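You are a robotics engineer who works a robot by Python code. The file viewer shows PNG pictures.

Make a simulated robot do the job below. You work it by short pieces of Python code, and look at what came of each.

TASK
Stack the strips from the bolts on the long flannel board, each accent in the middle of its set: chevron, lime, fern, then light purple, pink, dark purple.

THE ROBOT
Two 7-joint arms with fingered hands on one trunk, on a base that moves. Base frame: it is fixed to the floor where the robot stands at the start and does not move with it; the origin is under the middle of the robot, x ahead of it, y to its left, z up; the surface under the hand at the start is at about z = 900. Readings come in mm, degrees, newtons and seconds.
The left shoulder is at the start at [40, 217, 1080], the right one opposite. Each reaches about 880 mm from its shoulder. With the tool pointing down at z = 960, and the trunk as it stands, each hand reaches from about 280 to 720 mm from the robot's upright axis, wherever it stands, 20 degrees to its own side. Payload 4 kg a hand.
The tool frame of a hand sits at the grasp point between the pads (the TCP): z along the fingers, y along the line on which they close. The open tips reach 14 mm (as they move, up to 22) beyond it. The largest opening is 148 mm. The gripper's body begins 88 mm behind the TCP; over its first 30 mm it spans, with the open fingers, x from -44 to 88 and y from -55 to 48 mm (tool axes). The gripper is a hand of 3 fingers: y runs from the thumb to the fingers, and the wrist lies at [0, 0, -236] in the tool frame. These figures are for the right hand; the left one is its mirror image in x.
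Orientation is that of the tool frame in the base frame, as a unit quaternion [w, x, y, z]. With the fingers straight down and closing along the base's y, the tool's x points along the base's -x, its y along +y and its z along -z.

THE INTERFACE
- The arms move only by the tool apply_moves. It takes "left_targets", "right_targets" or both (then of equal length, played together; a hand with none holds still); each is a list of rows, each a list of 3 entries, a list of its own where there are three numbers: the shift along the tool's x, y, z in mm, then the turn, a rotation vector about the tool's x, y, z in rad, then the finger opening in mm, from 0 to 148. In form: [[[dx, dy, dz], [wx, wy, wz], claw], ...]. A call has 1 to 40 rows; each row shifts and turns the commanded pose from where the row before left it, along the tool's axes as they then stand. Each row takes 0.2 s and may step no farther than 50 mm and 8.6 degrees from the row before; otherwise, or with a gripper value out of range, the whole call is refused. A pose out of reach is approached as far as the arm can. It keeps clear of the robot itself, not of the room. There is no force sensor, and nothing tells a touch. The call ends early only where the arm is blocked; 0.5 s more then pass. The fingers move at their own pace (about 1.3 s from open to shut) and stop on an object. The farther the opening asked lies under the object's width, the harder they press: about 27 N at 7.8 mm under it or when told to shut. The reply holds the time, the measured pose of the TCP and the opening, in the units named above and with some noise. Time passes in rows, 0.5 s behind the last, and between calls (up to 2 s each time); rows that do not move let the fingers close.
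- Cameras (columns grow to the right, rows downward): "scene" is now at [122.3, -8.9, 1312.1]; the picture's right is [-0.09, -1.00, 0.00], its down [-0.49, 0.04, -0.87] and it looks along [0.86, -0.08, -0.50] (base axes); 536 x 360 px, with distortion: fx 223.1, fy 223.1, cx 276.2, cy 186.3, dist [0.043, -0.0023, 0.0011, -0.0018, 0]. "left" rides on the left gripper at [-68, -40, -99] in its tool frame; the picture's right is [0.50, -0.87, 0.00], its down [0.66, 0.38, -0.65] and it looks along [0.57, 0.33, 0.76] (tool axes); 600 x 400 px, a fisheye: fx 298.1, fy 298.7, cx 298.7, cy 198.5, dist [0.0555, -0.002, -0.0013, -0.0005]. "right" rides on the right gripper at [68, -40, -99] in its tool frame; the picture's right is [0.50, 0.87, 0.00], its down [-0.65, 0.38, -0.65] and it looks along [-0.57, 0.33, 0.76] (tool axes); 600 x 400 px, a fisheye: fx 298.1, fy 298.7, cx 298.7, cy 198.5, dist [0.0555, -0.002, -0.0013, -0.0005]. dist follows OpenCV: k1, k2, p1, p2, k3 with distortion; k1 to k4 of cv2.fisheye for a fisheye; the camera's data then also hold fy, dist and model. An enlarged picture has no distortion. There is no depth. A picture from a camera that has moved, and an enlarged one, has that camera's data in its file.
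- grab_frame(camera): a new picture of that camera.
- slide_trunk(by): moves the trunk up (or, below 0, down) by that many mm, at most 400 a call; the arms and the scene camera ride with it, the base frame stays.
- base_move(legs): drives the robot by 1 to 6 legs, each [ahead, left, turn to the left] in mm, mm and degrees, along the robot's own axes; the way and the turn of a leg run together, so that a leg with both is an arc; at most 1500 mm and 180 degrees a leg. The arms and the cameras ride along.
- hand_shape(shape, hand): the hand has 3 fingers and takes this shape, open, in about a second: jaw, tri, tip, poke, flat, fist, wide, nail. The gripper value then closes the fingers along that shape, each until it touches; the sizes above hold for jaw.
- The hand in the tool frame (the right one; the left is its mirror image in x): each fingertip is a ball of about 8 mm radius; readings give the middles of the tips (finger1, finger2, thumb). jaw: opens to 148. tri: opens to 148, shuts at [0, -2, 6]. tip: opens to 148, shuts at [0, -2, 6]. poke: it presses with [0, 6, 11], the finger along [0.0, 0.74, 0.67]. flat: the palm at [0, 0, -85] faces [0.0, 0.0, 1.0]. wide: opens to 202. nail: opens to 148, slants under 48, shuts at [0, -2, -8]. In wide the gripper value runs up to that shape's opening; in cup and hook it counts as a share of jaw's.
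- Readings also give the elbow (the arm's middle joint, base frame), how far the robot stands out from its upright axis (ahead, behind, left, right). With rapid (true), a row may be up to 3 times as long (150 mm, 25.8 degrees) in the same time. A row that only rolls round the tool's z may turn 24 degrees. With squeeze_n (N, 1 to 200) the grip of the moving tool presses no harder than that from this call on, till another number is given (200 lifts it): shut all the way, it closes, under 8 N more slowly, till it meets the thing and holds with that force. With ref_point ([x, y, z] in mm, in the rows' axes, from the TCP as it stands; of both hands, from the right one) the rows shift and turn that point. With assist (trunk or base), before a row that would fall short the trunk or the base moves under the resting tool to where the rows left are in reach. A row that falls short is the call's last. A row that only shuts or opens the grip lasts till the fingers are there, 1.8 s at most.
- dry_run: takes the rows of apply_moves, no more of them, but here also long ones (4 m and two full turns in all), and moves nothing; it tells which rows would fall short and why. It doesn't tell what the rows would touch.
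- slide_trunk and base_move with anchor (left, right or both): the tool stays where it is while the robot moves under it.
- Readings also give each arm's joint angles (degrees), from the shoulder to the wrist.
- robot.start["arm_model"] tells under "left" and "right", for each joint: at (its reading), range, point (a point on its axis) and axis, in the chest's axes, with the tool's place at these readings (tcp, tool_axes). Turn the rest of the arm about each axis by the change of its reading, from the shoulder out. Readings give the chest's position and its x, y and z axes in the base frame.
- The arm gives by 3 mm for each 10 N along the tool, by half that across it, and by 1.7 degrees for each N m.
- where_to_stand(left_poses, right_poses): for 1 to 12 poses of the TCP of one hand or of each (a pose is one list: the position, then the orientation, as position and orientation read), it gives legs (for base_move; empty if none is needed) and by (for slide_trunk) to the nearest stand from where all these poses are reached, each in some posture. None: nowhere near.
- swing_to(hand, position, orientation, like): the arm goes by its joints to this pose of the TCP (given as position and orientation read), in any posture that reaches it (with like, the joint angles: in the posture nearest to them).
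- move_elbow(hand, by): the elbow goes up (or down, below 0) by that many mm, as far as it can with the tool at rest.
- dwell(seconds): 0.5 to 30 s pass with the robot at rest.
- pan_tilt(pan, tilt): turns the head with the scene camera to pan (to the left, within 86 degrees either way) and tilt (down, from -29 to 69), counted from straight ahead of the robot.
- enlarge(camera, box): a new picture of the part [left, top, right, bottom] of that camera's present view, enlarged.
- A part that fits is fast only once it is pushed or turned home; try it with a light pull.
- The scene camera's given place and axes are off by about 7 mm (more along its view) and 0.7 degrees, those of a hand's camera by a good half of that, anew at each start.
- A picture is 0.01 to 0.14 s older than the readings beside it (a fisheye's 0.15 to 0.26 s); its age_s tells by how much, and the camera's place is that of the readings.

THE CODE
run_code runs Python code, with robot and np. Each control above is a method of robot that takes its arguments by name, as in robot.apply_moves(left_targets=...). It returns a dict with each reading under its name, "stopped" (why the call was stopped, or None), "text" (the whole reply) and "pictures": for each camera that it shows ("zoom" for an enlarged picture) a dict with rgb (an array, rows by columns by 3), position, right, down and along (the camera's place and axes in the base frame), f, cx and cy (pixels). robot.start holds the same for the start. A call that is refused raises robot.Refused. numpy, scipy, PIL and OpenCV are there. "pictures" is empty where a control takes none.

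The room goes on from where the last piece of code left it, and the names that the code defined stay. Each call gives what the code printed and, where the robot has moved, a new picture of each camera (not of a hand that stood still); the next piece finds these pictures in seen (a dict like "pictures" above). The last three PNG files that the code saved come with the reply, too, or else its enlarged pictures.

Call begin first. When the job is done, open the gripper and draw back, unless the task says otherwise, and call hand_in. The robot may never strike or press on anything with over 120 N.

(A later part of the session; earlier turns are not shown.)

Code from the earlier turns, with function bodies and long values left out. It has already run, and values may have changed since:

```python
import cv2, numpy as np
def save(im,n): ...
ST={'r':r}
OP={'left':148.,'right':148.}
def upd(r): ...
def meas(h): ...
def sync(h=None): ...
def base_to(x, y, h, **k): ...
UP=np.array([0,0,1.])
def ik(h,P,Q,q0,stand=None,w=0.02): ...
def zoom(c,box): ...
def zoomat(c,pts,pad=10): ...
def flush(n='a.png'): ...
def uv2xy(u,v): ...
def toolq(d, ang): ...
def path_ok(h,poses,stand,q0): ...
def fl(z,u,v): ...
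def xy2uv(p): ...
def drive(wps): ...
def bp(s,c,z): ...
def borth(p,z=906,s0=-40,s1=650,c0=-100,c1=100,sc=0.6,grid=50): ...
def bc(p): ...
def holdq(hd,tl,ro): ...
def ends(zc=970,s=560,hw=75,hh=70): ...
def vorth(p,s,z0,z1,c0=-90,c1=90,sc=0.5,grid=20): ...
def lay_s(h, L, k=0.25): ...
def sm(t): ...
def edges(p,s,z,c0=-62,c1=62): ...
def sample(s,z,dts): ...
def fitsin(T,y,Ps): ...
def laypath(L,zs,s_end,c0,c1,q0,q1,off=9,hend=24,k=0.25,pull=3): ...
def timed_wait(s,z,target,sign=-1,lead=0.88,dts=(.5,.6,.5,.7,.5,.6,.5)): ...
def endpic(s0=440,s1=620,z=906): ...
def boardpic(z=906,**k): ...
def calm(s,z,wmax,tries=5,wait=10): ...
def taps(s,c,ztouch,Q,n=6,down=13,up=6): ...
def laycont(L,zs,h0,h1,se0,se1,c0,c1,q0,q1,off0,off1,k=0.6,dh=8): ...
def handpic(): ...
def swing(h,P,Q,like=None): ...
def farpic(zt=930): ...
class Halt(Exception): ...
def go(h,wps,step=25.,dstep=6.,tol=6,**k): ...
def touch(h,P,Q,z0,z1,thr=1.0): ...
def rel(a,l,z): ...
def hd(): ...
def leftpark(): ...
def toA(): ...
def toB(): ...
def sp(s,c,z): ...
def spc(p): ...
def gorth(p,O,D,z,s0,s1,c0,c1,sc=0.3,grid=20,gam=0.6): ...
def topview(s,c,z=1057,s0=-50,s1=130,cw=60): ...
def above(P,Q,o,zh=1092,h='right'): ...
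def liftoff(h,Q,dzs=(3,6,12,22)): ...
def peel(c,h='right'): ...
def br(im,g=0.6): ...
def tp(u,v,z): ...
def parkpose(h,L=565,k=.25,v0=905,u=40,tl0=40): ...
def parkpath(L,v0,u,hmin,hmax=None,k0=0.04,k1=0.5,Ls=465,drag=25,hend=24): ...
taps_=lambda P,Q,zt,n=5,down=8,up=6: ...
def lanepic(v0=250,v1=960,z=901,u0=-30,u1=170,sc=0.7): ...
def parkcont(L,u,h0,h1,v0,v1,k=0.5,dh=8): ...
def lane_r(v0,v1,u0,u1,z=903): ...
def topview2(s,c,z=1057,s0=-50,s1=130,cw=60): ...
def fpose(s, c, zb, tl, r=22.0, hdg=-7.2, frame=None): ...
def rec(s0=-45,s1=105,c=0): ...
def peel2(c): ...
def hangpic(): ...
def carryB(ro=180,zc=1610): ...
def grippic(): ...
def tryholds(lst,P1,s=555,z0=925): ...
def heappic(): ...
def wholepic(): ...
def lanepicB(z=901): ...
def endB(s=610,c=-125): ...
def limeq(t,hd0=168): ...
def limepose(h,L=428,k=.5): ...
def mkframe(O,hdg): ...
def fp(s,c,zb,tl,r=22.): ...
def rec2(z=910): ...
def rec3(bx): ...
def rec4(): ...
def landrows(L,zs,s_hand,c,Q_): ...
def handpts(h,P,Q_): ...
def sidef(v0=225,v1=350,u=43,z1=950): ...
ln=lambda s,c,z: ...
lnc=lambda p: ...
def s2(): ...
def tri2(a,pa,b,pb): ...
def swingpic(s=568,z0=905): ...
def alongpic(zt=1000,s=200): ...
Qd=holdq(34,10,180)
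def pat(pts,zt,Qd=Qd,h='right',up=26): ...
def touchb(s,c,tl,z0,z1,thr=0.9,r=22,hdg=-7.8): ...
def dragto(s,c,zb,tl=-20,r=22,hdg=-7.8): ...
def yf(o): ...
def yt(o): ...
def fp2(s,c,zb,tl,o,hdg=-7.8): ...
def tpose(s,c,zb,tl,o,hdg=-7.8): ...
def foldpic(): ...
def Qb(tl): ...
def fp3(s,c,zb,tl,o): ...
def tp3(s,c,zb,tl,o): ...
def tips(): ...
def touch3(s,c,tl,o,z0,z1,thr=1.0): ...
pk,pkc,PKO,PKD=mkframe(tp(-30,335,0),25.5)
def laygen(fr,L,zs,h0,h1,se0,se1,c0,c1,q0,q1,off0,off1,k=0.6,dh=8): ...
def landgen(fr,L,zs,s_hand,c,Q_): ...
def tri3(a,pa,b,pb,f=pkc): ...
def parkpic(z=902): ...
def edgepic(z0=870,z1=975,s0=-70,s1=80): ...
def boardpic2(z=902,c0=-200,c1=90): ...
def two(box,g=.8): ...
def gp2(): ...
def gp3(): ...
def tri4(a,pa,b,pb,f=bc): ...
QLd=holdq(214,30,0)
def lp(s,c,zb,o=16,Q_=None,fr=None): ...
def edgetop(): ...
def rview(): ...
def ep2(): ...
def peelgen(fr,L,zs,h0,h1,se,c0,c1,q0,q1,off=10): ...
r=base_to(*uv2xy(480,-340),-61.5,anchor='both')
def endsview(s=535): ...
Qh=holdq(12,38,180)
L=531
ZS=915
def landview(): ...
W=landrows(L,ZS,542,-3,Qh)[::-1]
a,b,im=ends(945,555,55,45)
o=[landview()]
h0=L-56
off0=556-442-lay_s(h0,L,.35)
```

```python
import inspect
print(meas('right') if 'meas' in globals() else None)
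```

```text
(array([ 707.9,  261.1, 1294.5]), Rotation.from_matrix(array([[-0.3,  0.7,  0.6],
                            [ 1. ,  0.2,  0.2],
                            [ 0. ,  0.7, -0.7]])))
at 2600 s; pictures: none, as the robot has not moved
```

```python
sync('right'); print(bc(meas('right')[0]), OP)
go('right',laycont(531,915,380,260,556,556,-1,1,(15,42,180),(20,45,180),0,0,k=0.35))
print(bc(meas('right')[0]))
a=boardpic(916); b=alongpic()
save(a,'a.png'); save(b,'b.png')
```

```text
[ 318.9   -1.2 1294.5] {'left': 148, 'right': 0}
[ 188.9   -0.1 1175.6]
at 2604 s; pictures: scene, right, a.png, b.png
```

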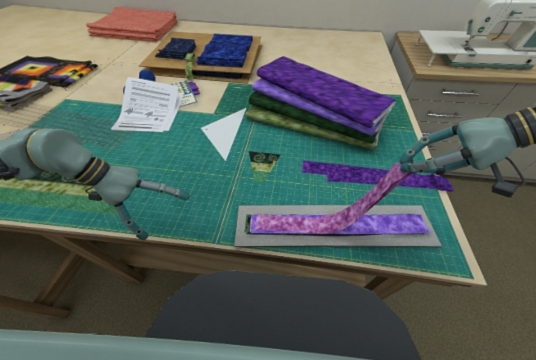

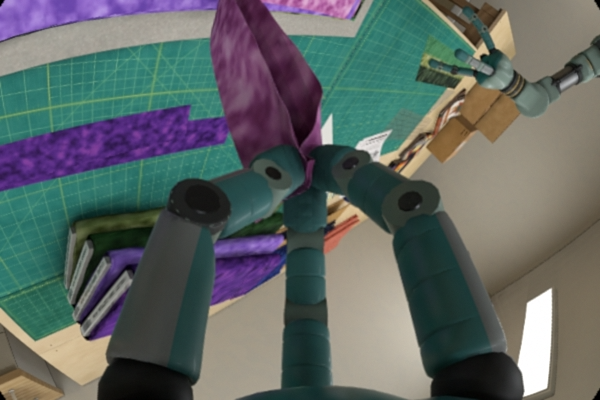

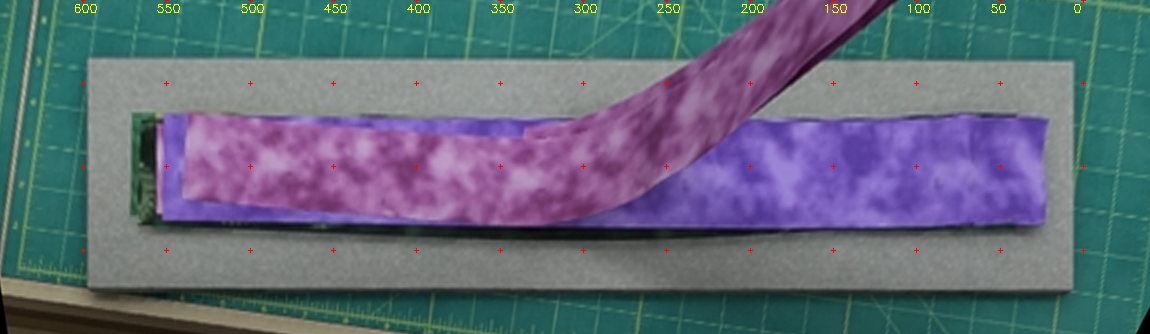

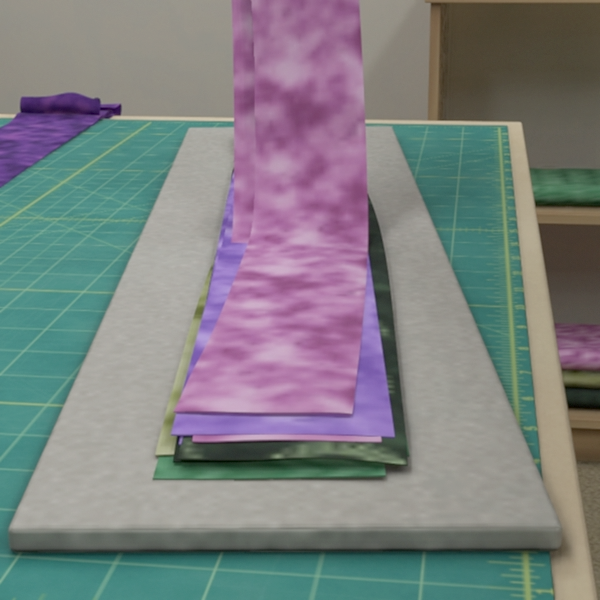

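```python
go('right',laycont(531,915,260,150,556,556,1,-2,(20,45,180),(26,46,180),0,0,k=0.35))
print(bc(meas('right')[0]))
a=boardpic(916); b=alongpic(s=120)
save(a,'a.png'); save(b,'b.png')
```

```text
[  97.1   -4.6 1064.5]
at 2607 s; pictures: scene, right, a.png, b.png
```

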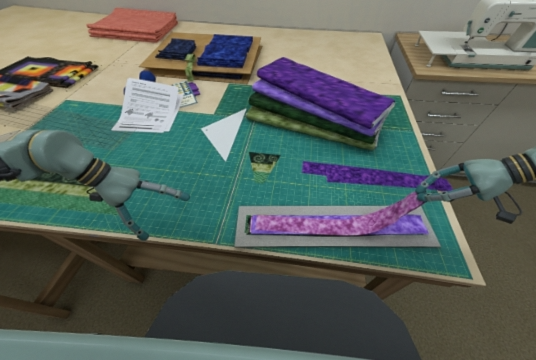

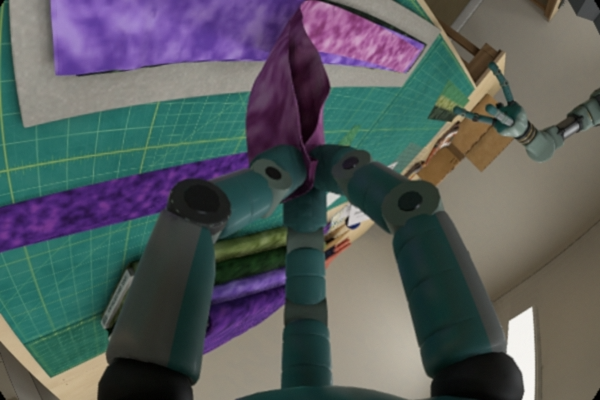

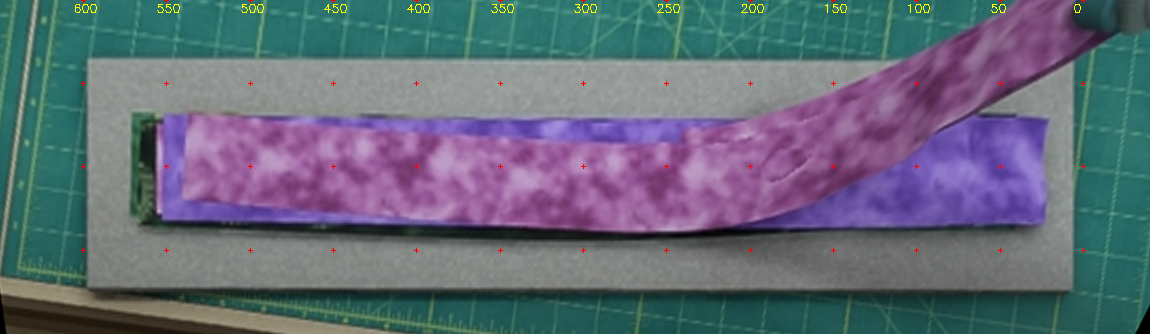

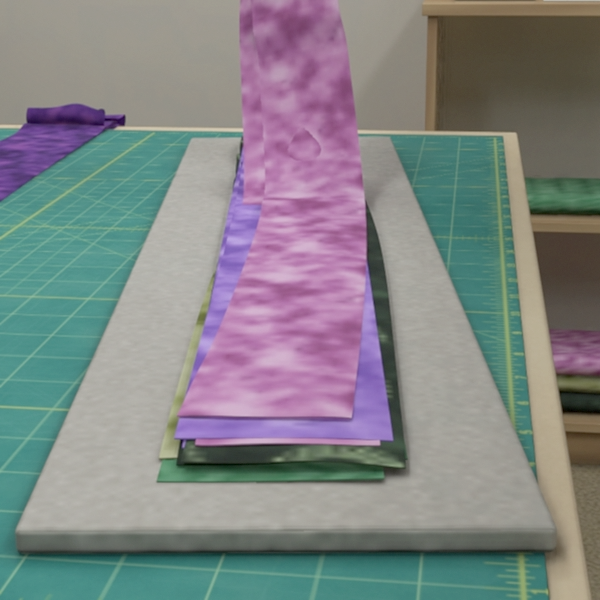

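```python
go('right',laycont(531,915,150,75,556,555,-2,-1,(26,46,180),(31,45,180),0,0,k=0.35))
print(bc(meas('right')[0]))
a=boardpic(916); b=alongpic(s=60)
save(a,'a.png'); save(b,'b.png'); save(foldpic(),'c.png')
```

```text
[ 48.7  -2.3 990.7]
at 2610 s; pictures: scene, right, a.png, b.png, c.png
```

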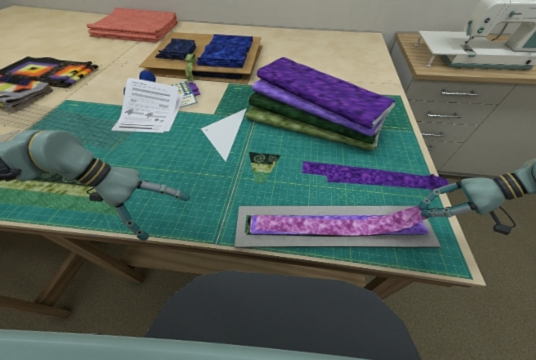

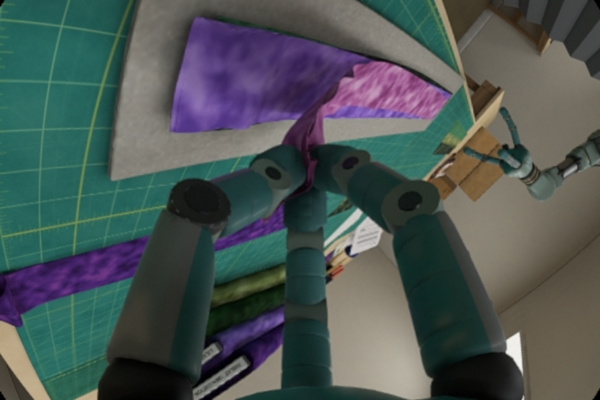

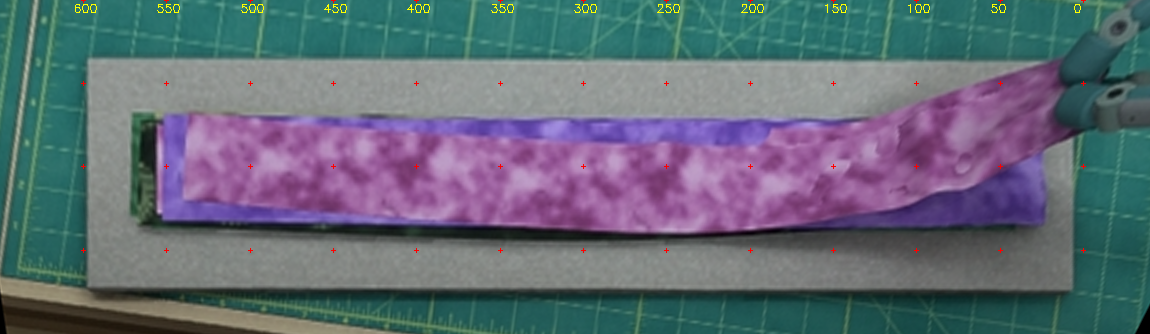

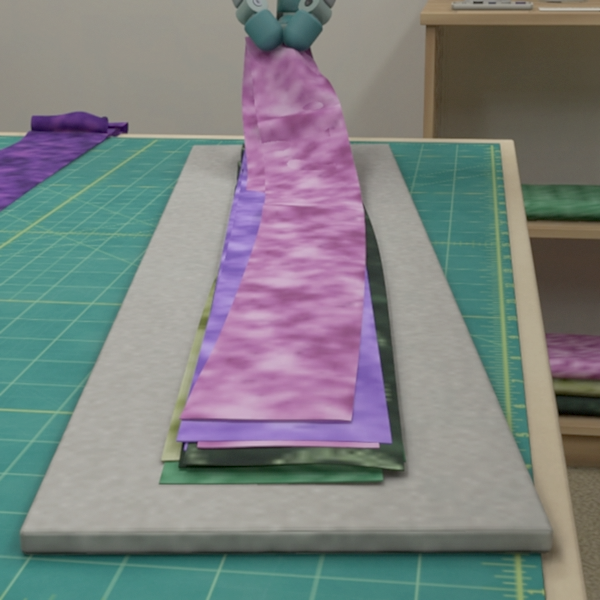

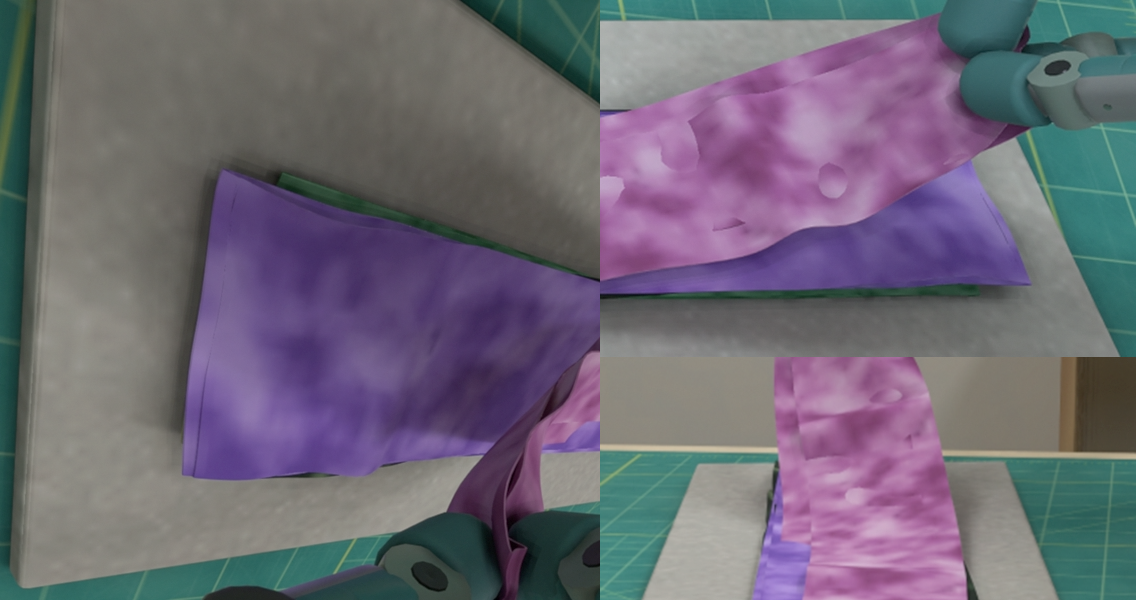

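```python
go('right',laycont(531,915,75,29,555,555,-1,2,(31,45,180),(34,45,180),0,0,k=0.35,dh=6))
print(bc(meas('right')[0]))
a=boardpic(916); b=alongpic(s=60,zt=950)
save(a,'a.png'); save(b,'b.png'); save(foldpic(),'c.png')
```

```text
[ 29.9  -0.3 945.1]
at 2613 s; pictures: scene, right, a.png, b.png, c.png
```

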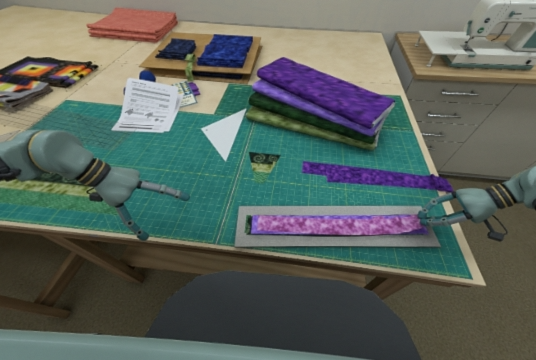

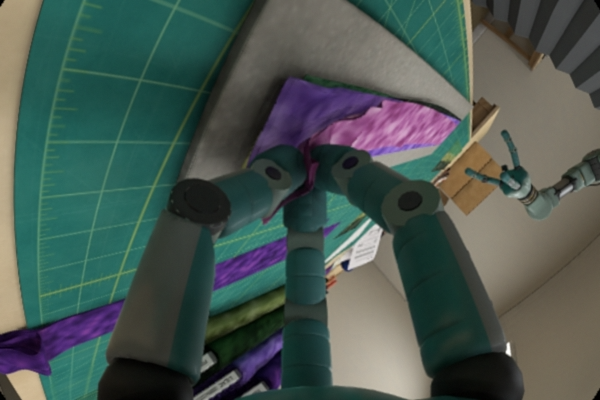

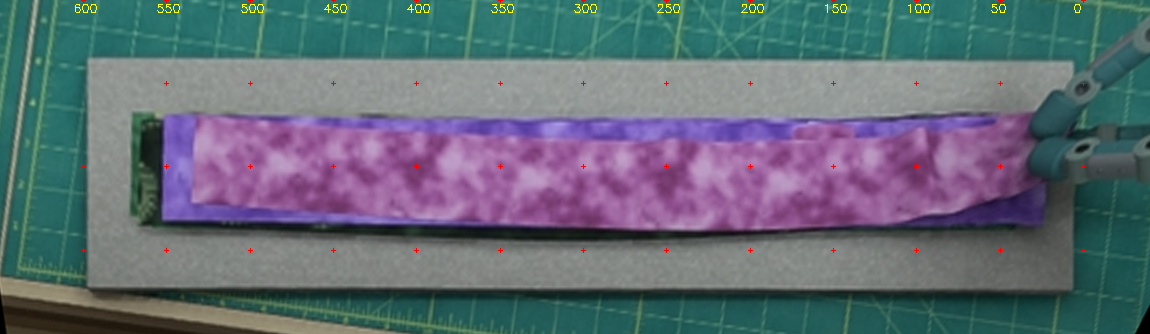

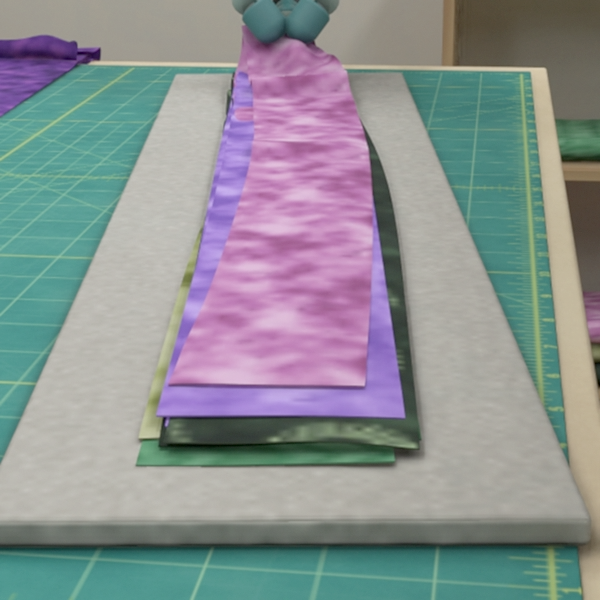

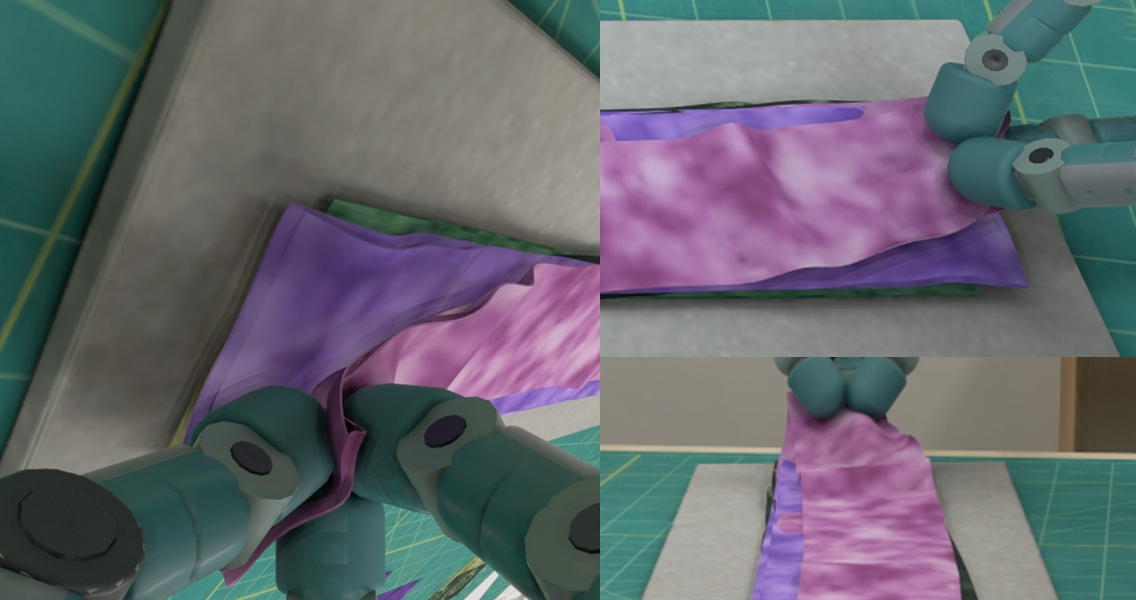

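```python
Qn=holdq(34,45,180)
p=bp(30,2,943)
go('right',[(p,Qn,None,1)])
go('right',[(p,Qn,16,1),(p,Qn,22,2)])
save(foldpic(),'a.png')
go('right',[(bp(22,3,947),Qn,22,2),(bp(14,4,953),Qn,22,2)],step=6)
save(foldpic(),'b.png')
go('right',[(bp(4,5,972),Qn,22,2),(bp(-10,10,1010),holdq(34,30,180),22,2)],step=10)
save(boardpic(917),'c.png')
```

```text
at 2617 s; pictures: scene, right, a.png, b.png, c.png
```

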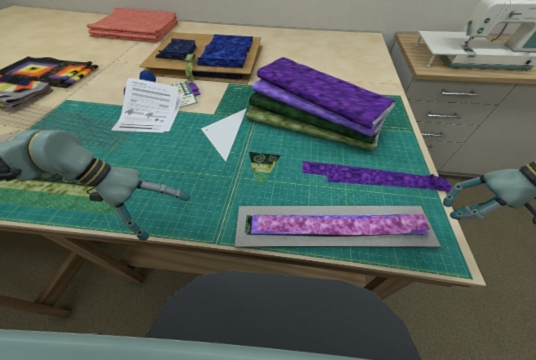

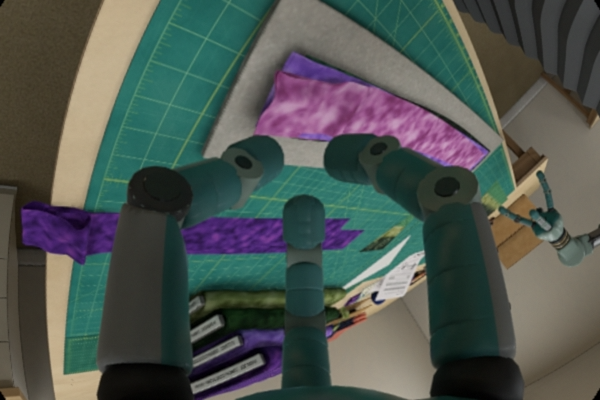

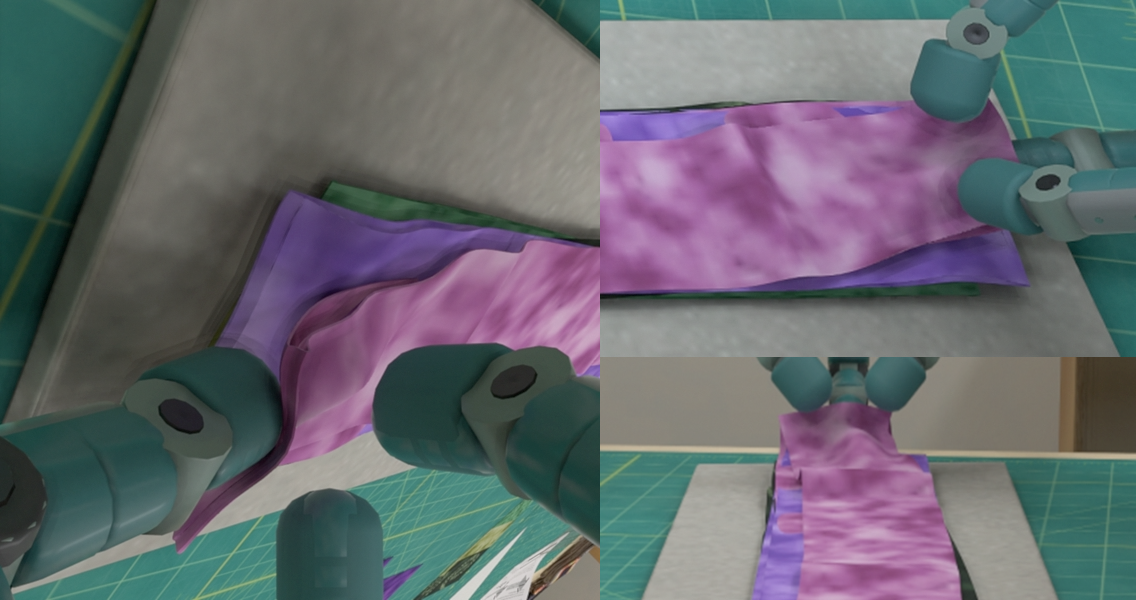

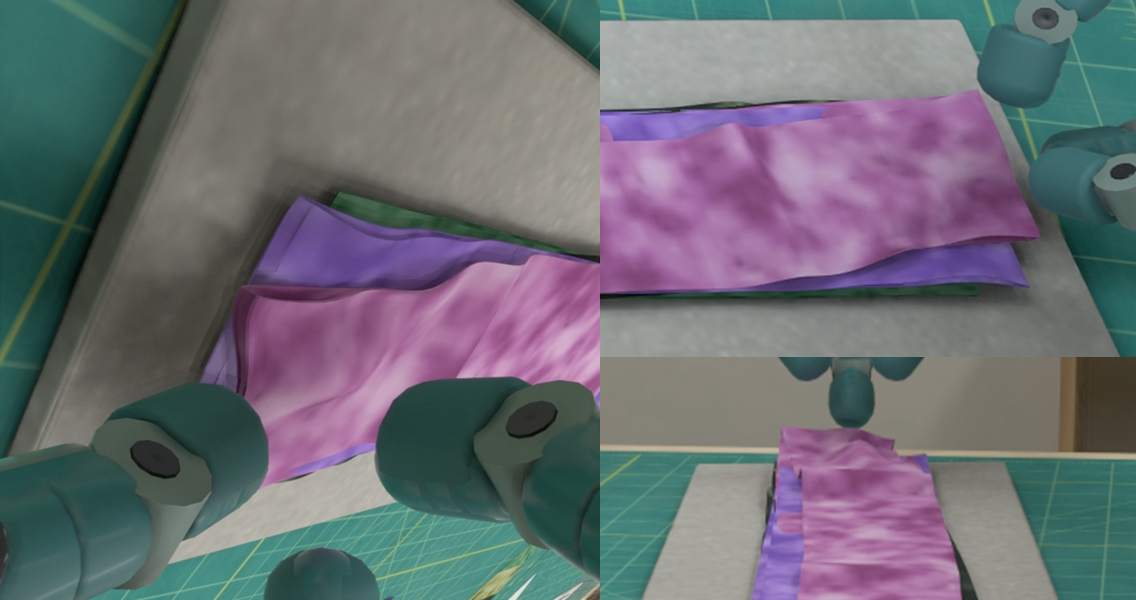

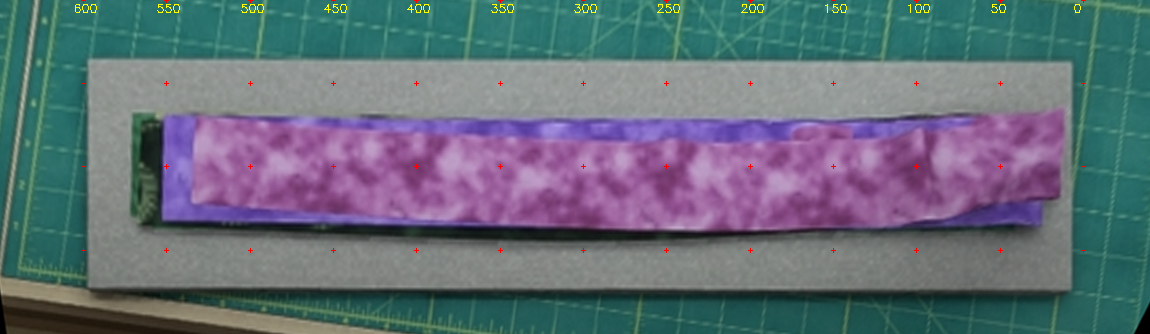

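```python
save(foldpic(),'a.png'); save(alongpic(s=60,zt=950),'b.png')
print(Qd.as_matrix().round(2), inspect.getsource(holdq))
```

```text
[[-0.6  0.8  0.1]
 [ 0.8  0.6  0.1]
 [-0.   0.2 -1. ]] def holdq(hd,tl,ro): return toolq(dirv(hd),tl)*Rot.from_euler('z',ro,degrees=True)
at 2617 s; pictures: a.png, b.png
```

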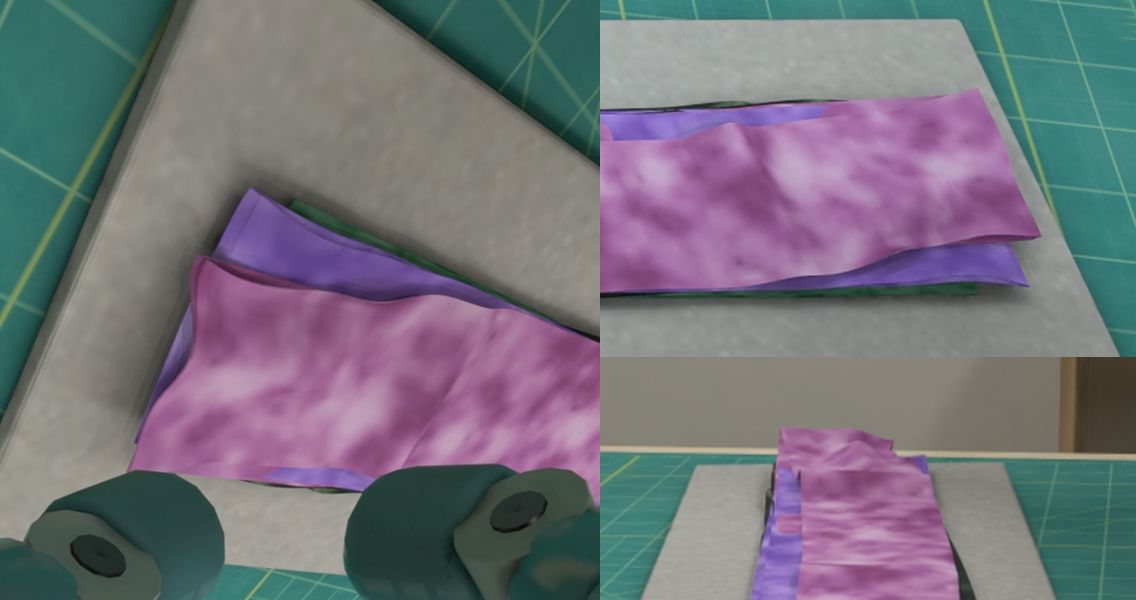

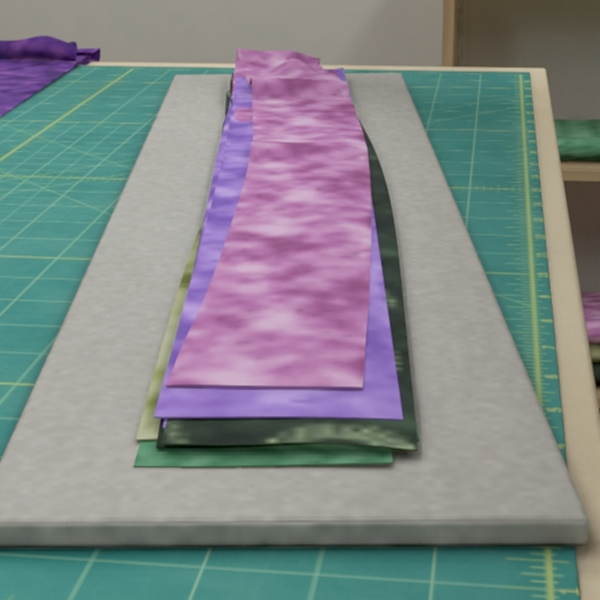

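```python
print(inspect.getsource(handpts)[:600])
go('right',[(bp(40,0,990),Qd,22,3)])
pat([(90,6),(58,2),(40,-2)],937.5)
go('right',[(bp(10,10,1010),holdq(34,30,180),22,2)],step=15)
save(foldpic(),'a.png'); save(boardpic(917),'b.png')
```

```text
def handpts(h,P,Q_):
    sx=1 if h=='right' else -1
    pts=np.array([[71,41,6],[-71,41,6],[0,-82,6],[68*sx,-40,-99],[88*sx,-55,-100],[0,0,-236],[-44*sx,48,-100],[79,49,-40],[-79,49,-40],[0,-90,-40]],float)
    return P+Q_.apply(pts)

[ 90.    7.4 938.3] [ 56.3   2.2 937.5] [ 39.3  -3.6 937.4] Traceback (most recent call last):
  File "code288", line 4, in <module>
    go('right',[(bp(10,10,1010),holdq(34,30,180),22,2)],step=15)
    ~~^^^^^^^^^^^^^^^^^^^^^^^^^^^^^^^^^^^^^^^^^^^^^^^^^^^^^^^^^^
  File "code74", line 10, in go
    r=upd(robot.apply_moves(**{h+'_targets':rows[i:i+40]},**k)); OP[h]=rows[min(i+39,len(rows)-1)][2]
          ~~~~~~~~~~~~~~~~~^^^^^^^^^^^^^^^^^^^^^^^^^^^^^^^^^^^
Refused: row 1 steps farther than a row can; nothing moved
at 2631 s; pictures: scene, right
```

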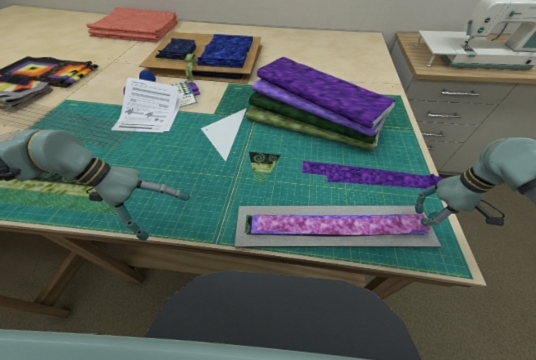

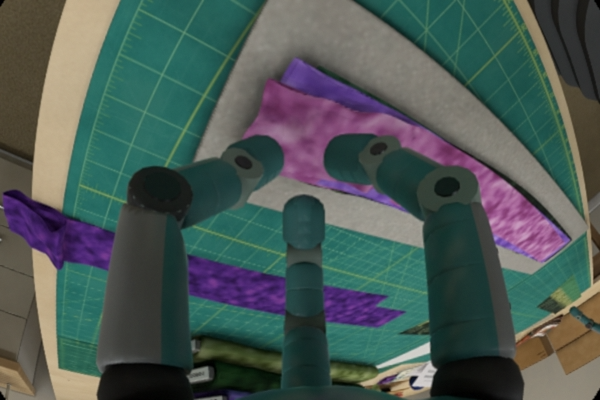

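```python
go('right',[(bp(10,10,1010),holdq(34,30,180),22)],step=15)
save(foldpic(),'a.png'); save(boardpic(917),'b.png')
```

```text
at 2633 s; pictures: scene, right, a.png, b.png
```

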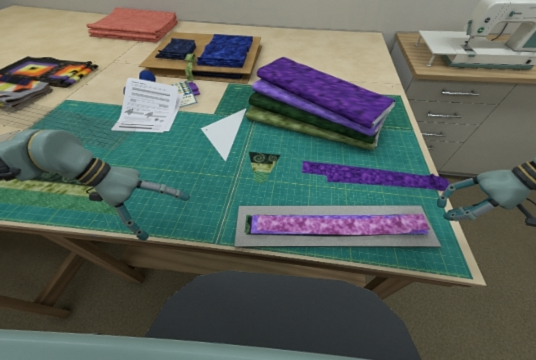

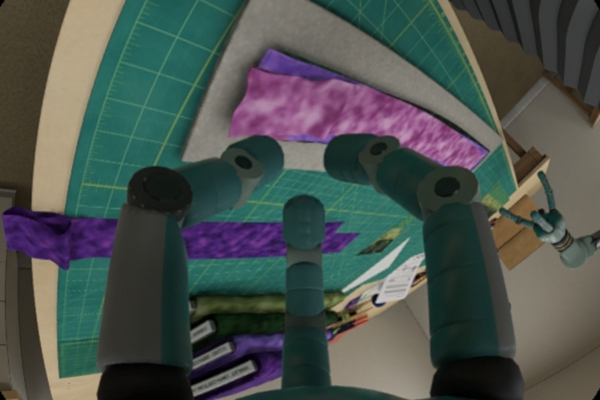

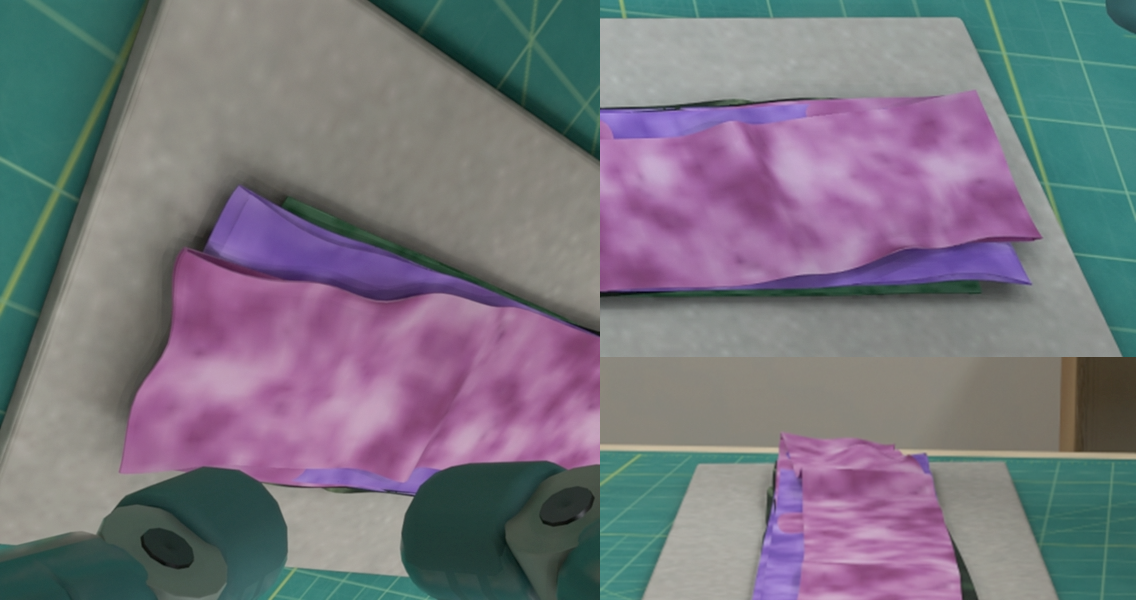

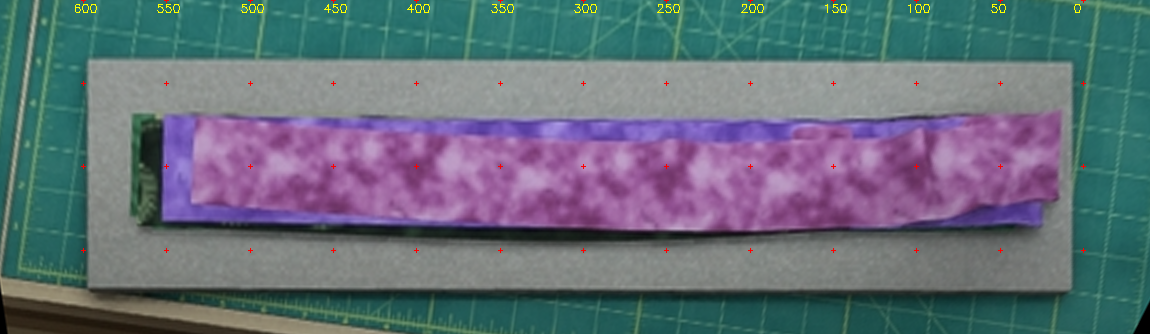

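```python
save(parkpic(),'a.png')
zr=zoomat('right',[pk(-50,-50,880),pk(-50,50,880),pk(90,-50,915),pk(90,50,915)],3)
zs=zoomat('scene',[pk(-50,-50,880),pk(-50,50,880),pk(90,-50,915),pk(90,50,915)],3)
save(br(zr['rgb'],.6),'b.png'); save(br(zs['rgb'],.6),'c.png')
print(ST['r']['robot x, y, heading'], xy2uv(ST['r']['robot x, y, heading']), ST['r'].keys())
print(ST['r']['text'])
```

```text
[605.8, 715.8, -61.3] [ 480.  -342.5] dict_keys(['stopped', 'text', 'time_s', 'left_position', 'left_orientation', 'left_opening', 'left_shape', 'left_fingertips', 'left_joint angles', 'left_elbow', 'right_position', 'right_orientation', 'right_opening', 'right_shape', 'right_fingertips', 'right_joint angles', 'right_elbow', "right joints allow a turn about the tool's z of", 'trunk travel left (down, up)', 'robot x, y, heading', 'stands out', 'chest position', 'chest axes', 'head pan, tilt', 'pictures'])
time_s: 2632.7
left_position: [1089.2, 521.1, 1021.2]
left_orientation: [-0.28, -0.51, 0.813, -0.012]
left_opening: 147.9
left_shape: jaw
left_fingertips: [[-70.4, 40.5, 5.5], [71.3, 41.7, 5.9], [-0.2, -82.0, 5.8]]
left_joint angles: [67.4, 78.0, -84.6, 107.4, -88.0, 68.8, 34.8]
left_elbow: [1171.7, 865.8, 1298.0]
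right_position: [444.9, 95.9, 1011.3]
right_orientation: [0.122, 0.456, 0.852, 0.229]
right_opening: 20.8
right_shape: jaw
right_fingertips: [[15.9, 8.5, 6.5], [-16.1, 9.3, 6.4], [-0.3, -19.3, 5.5]]
right_joint angles: [42.8, 59.8, -33.4, 71.3, 136.2, -120.0, -51.7]
right_elbow: [240.2, 291.7, 1204.0]
right joints allow a turn about the tool's z of: [240.0, -150.0]
trunk travel left (down, up): [-505.0, 0.0]
robot x, y, heading: [605.8, 715.8, -61.3]
stands out: [536.0, 276.0, 634.0, 618.0]
chest position: [608.9, 708.5, 1333.2]
chest axes: [[0.4805, -0.877, -0.0035], [0.877, 0.4805, 0.0002], [0.0015, -0.0031, 1.0]]
head pan, tilt: [5.1, 52.0]
at 2633 s; pictures: a.png, b.png, c.png
```

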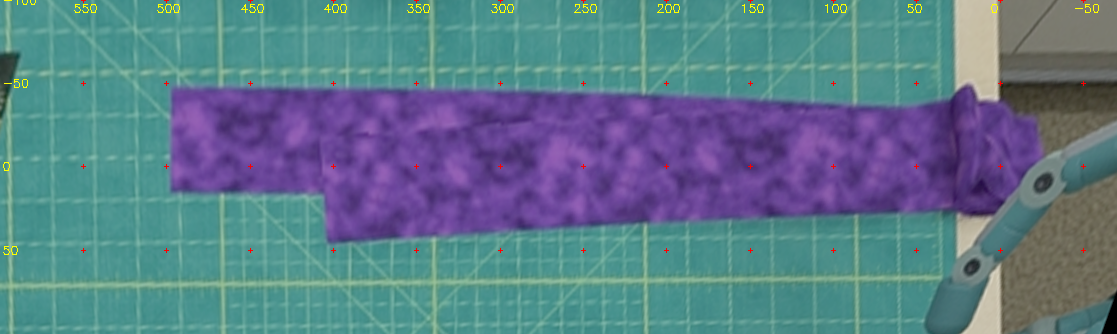

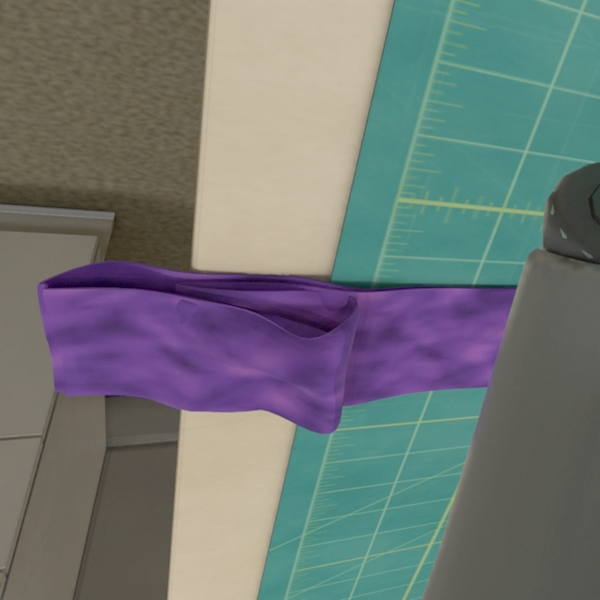

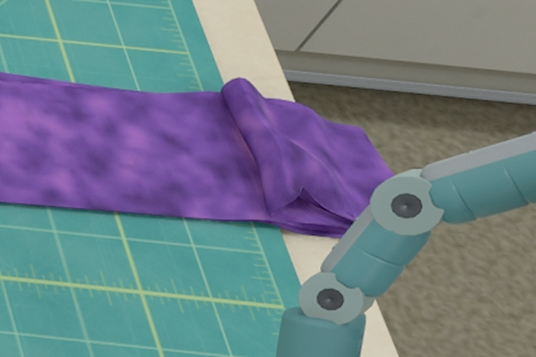

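```python
FR=[pk,pkc]; HDG=26; BANK=0
qr=ST['r']['right_joint angles']; ql=ST['r']['left_joint angles']
Pc,Qc=tp3(-17,0,897,65,0)
for st in [(40,-335,-61.5),(0,-335,-61.5),(80,-335,-61.5),(40,-320,-61.5)]:
  for cz in (1180,1120,1060):
    S=(*uv2xy(st[0],st[1]),st[2],cz)
    r1=ik('right',Pc,Qc,qr,S); r4=ik('right',Pc-PKD*70+UP*30,Qc,r1[0],S)
    r2=ik('left',*lp(385,20,911,fr=pk),ql,S); r3=ik('left',*lp(490,0,911,fr=pk),r2[0],S)
    print(st,cz,np.round(r1[0]),round(r1[1]),round(r1[2]),'|',round(r4[1]),round(r4[2]),'|',np.round(r2[0]),round(r2[1]),round(r2[2]),'|',round(r3[1]),round(r3[2]))
```

```text
(40, -335, -61.5) 1180 [  70.   14.  -35.   12.  137. -108.  -67.] 2 10 | 5 9 | [  85.   28.  -91.   27.  -90.  100. -119.] 0 25 | 28 9
(40, -335, -61.5) 1120 [  68.   19.  -33.   32.  137. -109.  -50.] 0 27 | 0 17 | [  91.   29.  -93.   30.  -91.  105. -118.] 0 28 | 27 9
(40, -335, -61.5) 1060 [  71.   21.  -34.   39.  140. -110.  -41.] 0 24 | 0 17 | [  97.   27.  -96.   26.  -92.  112. -121.] 0 24 | 28 9
(0, -335, -61.5) 1180 [  67.   12.  -34.   19.  133. -103.  -63.] 0 17 | 0 10 | [  85.   24.  -91.   12.  -92.  106. -132.] 4 10 | 37 9
(0, -335, -61.5) 1120 [  66.   16.  -34.   36.  134. -104.  -49.] 0 30 | 0 23 | [  91.   25.  -94.   12.  -93.  113. -133.] 3 10 | 36 9
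(0, -335, -61.5) 1060 [  70.   18.  -35.   42.  136. -105.  -40.] 0 28 | 0 20 | [  96.   24.  -97.   12.  -95.  119. -134.] 5 10 | 38 9
(80, -335, -61.5) 1180 [  70.   17.  -35.   11.  139. -111.  -67.] 5 9 | 10 9 | [  84.   29.  -90.   38.  -89.   94. -108.] 0 36 | 19 9
(80, -335, -61.5) 1120 [  70.   20.  -32.   24.  140. -115.  -53.] 0 22 | 5 9 | [  90.   30.  -91.   40.  -90.   99. -107.] 0 38 | 18 9
(80, -335, -61.5) 1060 [  72.   23.  -33.   33.  143. -116.  -43.] 0 21 | 2 9 | [  97.   29.  -93.   38.  -91.  105. -109.] 0 36 | 19 9
(40, -320, -61.5) 1180 [  61.   19.  -32.   33.  135. -105.  -57.] 0 29 | 0 23 | [  84.   34.  -90.   40.  -89.   95. -111.] 0 38 | 21 9
(40, -320, -61.5) 1120 [  63.   22.  -33.   43.  137. -106.  -46.] 0 27 | 0 19 | [  91.   34.  -92.   41.  -90.  101. -110.] 0 39 | 20 9
(40, -320, -61.5) 1060 [  67.   24.  -34.   48.  140. -107.  -38.] 0 24 | 0 16 | [  97.   33.  -94.   39.  -91.  107. -112.] 0 37 | 21 9
at 2633 s; pictures: none, as the robot has not moved
```

```python
go('right',[(bp(10,10,1100),holdq(34,30,180),30),(rel(520,-330,1330),holdq(26,55,180))],step=25,dstep=4)
go('left',[(meas('left')[0]+UP*120,None,100),(rel(430,330,1330),QLd)],step=30,dstep=6)
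print(ST['r']['right_joint angles'],ST['r']['left_joint angles'])
r=base_to(*uv2xy(40,-337),-61.5); print(r['stopped'],xy2uv(r['robot x, y, heading'])); sync()
r=upd(robot.slide_trunk(by=-220)); print(r['stopped']); sync()
upd(robot.pan_tilt(pan=5,tilt=42)); print(ST['r']['right_joint angles'],ST['r']['left_joint angles'],ST['r']['chest position'])
print(pkc(meas('right')[0]),pkc(meas('left')[0]))
```

```text
Traceback (most recent call last):
  File "code295", line 1, in <module>
    go('right',[(bp(10,10,1100),holdq(34,30,180),30),(rel(520,-330,1330),holdq(26,55,180))],step=25,dstep=4)
    ~~^^^^^^^^^^^^^^^^^^^^^^^^^^^^^^^^^^^^^^^^^^^^^^^^^^^^^^^^^^^^^^^^^^^^^^^^^^^^^^^^^^^^^^^^^^^^^^^^^^^^^^
  File "code74", line 9, in go
    raise Halt(t_[:300])
Halt: right hand would fall short: row 10, 11, 12, 13, 14, 15 (row 10: joint 5 at its end (1 is at the shoulder); short by 18.0 mm and 2.0 degrees; another posture of the arm reaches the last pose; with assist the robot looks for a place from which the rows are in reach)
right fingertips at the last pose,
at 2633 s; pictures: scene
```

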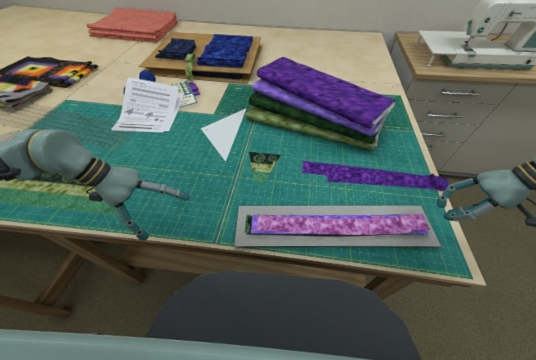

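```python
go('left',[(meas('left')[0]+UP*120,None,100),(rel(430,330,1330),QLd)],step=30,dstep=6)
go('right',[(bp(10,10,1070),holdq(34,30,180),30)],step=20,dstep=4)
r=base_to(*uv2xy(250,-340),-61.5,anchor='right'); print(r['stopped'],xy2uv(r['robot x, y, heading'])); sync()
go('right',[(pk(-70,80,1070),holdq(28,40,180),30)],step=20,dstep=4)
r=base_to(*uv2xy(40,-337),-61.5,anchor='right'); print(r['stopped'],xy2uv(r['robot x, y, heading'])); sync()
r=upd(robot.slide_trunk(by=-220,anchor='right')); print(r['stopped']); sync()
upd(robot.pan_tilt(pan=5,tilt=42)); print(ST['r']['right_joint angles'],ST['r']['left_joint angles'],ST['r']['chest position'])
print(pkc(meas('right')[0]),pkc(meas('left')[0]))
```

```text
None [ 247.3 -337.4]
None [  41.5 -335.4]
None
[85.2, 35.6, -49.8, 69.7, 149.3, -123.6, -5.8] [105.6, 68.1, -72.6, 95.7, -99.8, 125.2, -88.7] [217.7, 517.9, 1115.5]
[ -68.6   78.8 1071.4] [ 428.2  262.1 1110.8]
at 2658 s; pictures: scene, right, left
```

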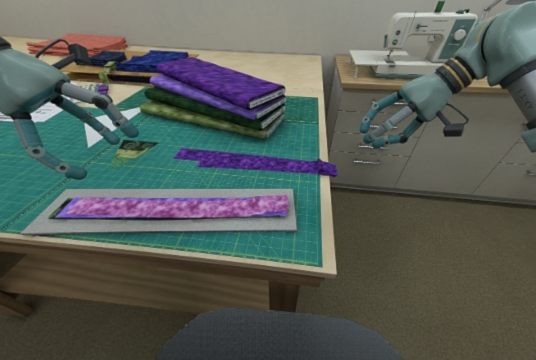

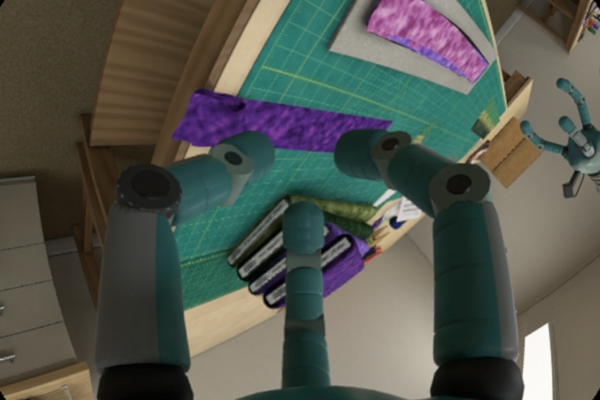

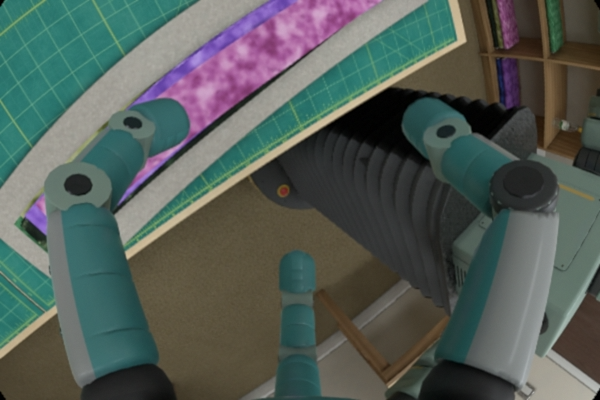

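```python
go('right',[(pk(-95,15,950),holdq(26,60,180),40)],step=15)
robot.dwell(seconds=.5)
box=[pk(-50,45,870),pk(50,45,900),pk(-50,-45,900),pk(50,-45,925)]
zs=zoomat('scene',box,3); zr=zoomat('right',box,3)
A=np.zeros((600,536,3),np.uint8); A[:zs['rgb'].shape[0]]=zs['rgb']; save(br(np.hstack([zr['rgb'],A]),.6),'a.png'); print(ST['r']['right_joint angles'])
```

```text
[70.6, 28.9, -35.3, 40.3, 143.8, -117.8, -39.5]
at 2661 s; pictures: scene, right, a.png
```

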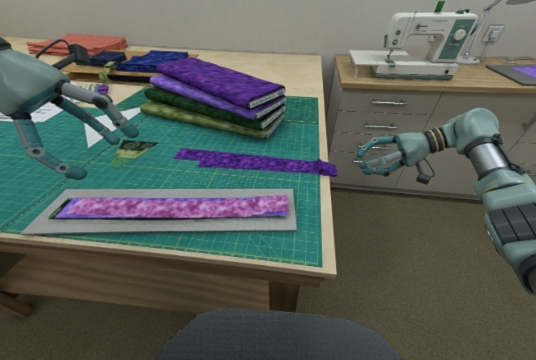

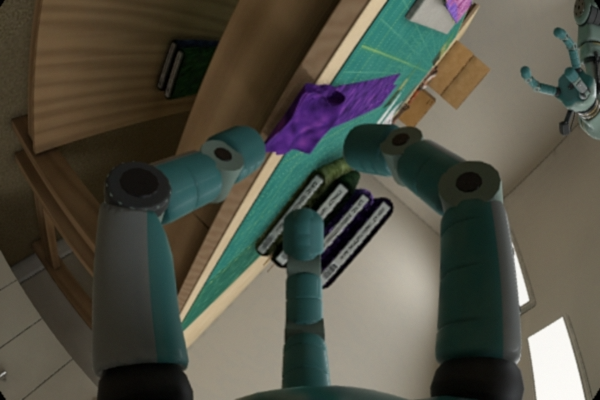

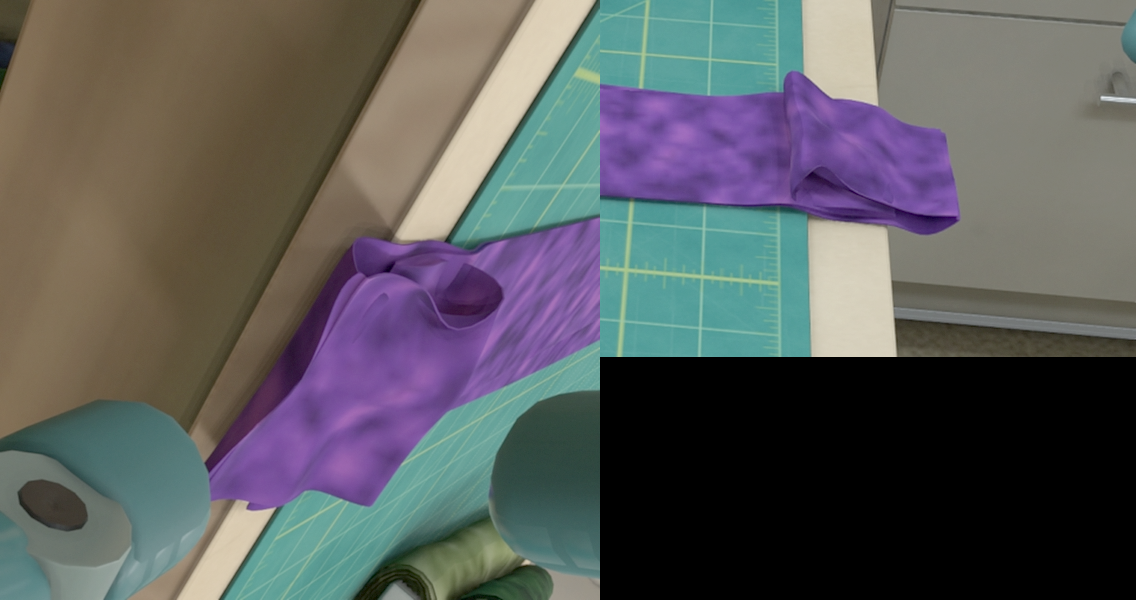

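```python
print('near corner',tri4(zs,(959,219),zr,(356,239),pkc), tri4(zs,(959,219),zr,(352,277),pkc))
print('bulge',tri4(zs,(935,234),zr,(356,239),pkc))
print('far corner',tri4(zs,(944,130),zr,(205,497),pkc), tri4(zs,(944,130),zr,(250,508),pkc))
print('pleat top near',tri4(zs,(818,167),zr,(455,329),pkc),'pleat far',tri4(zs,(793,72),zr,(372,505),pkc))
z2=zoom('right',[255,70,355,165]); save(br(z2['rgb'],.5),'a.png')
z3=zoomat('scene',[pk(-40,35,885),pk(40,35,900),pk(-40,-35,900),pk(40,-35,920)],1); save(br(z3['rgb'],.5),'b.png')
```

```text
near corner (array([-26.8,  29.3, 903.2]), [2.2, 2.2]) (array([-26.9,  25.6, 903.9]), [0.6, 0.6])
bulge (array([-19.5,  28.8, 898.7]), [0.4, 0.4])
far corner (array([-25.4, -28.2, 901.2]), [0.0, 0.0]) (array([-24.3, -22.5, 908.2]), [2.4, 2.4])
pleat top near (array([ 22.2,  15.6, 913.2]), [0.6, 0.6]) pleat far (array([ 31.4, -32.8, 918.9]), [0.9, 0.9])
at 2661 s; pictures: a.png, b.png
```

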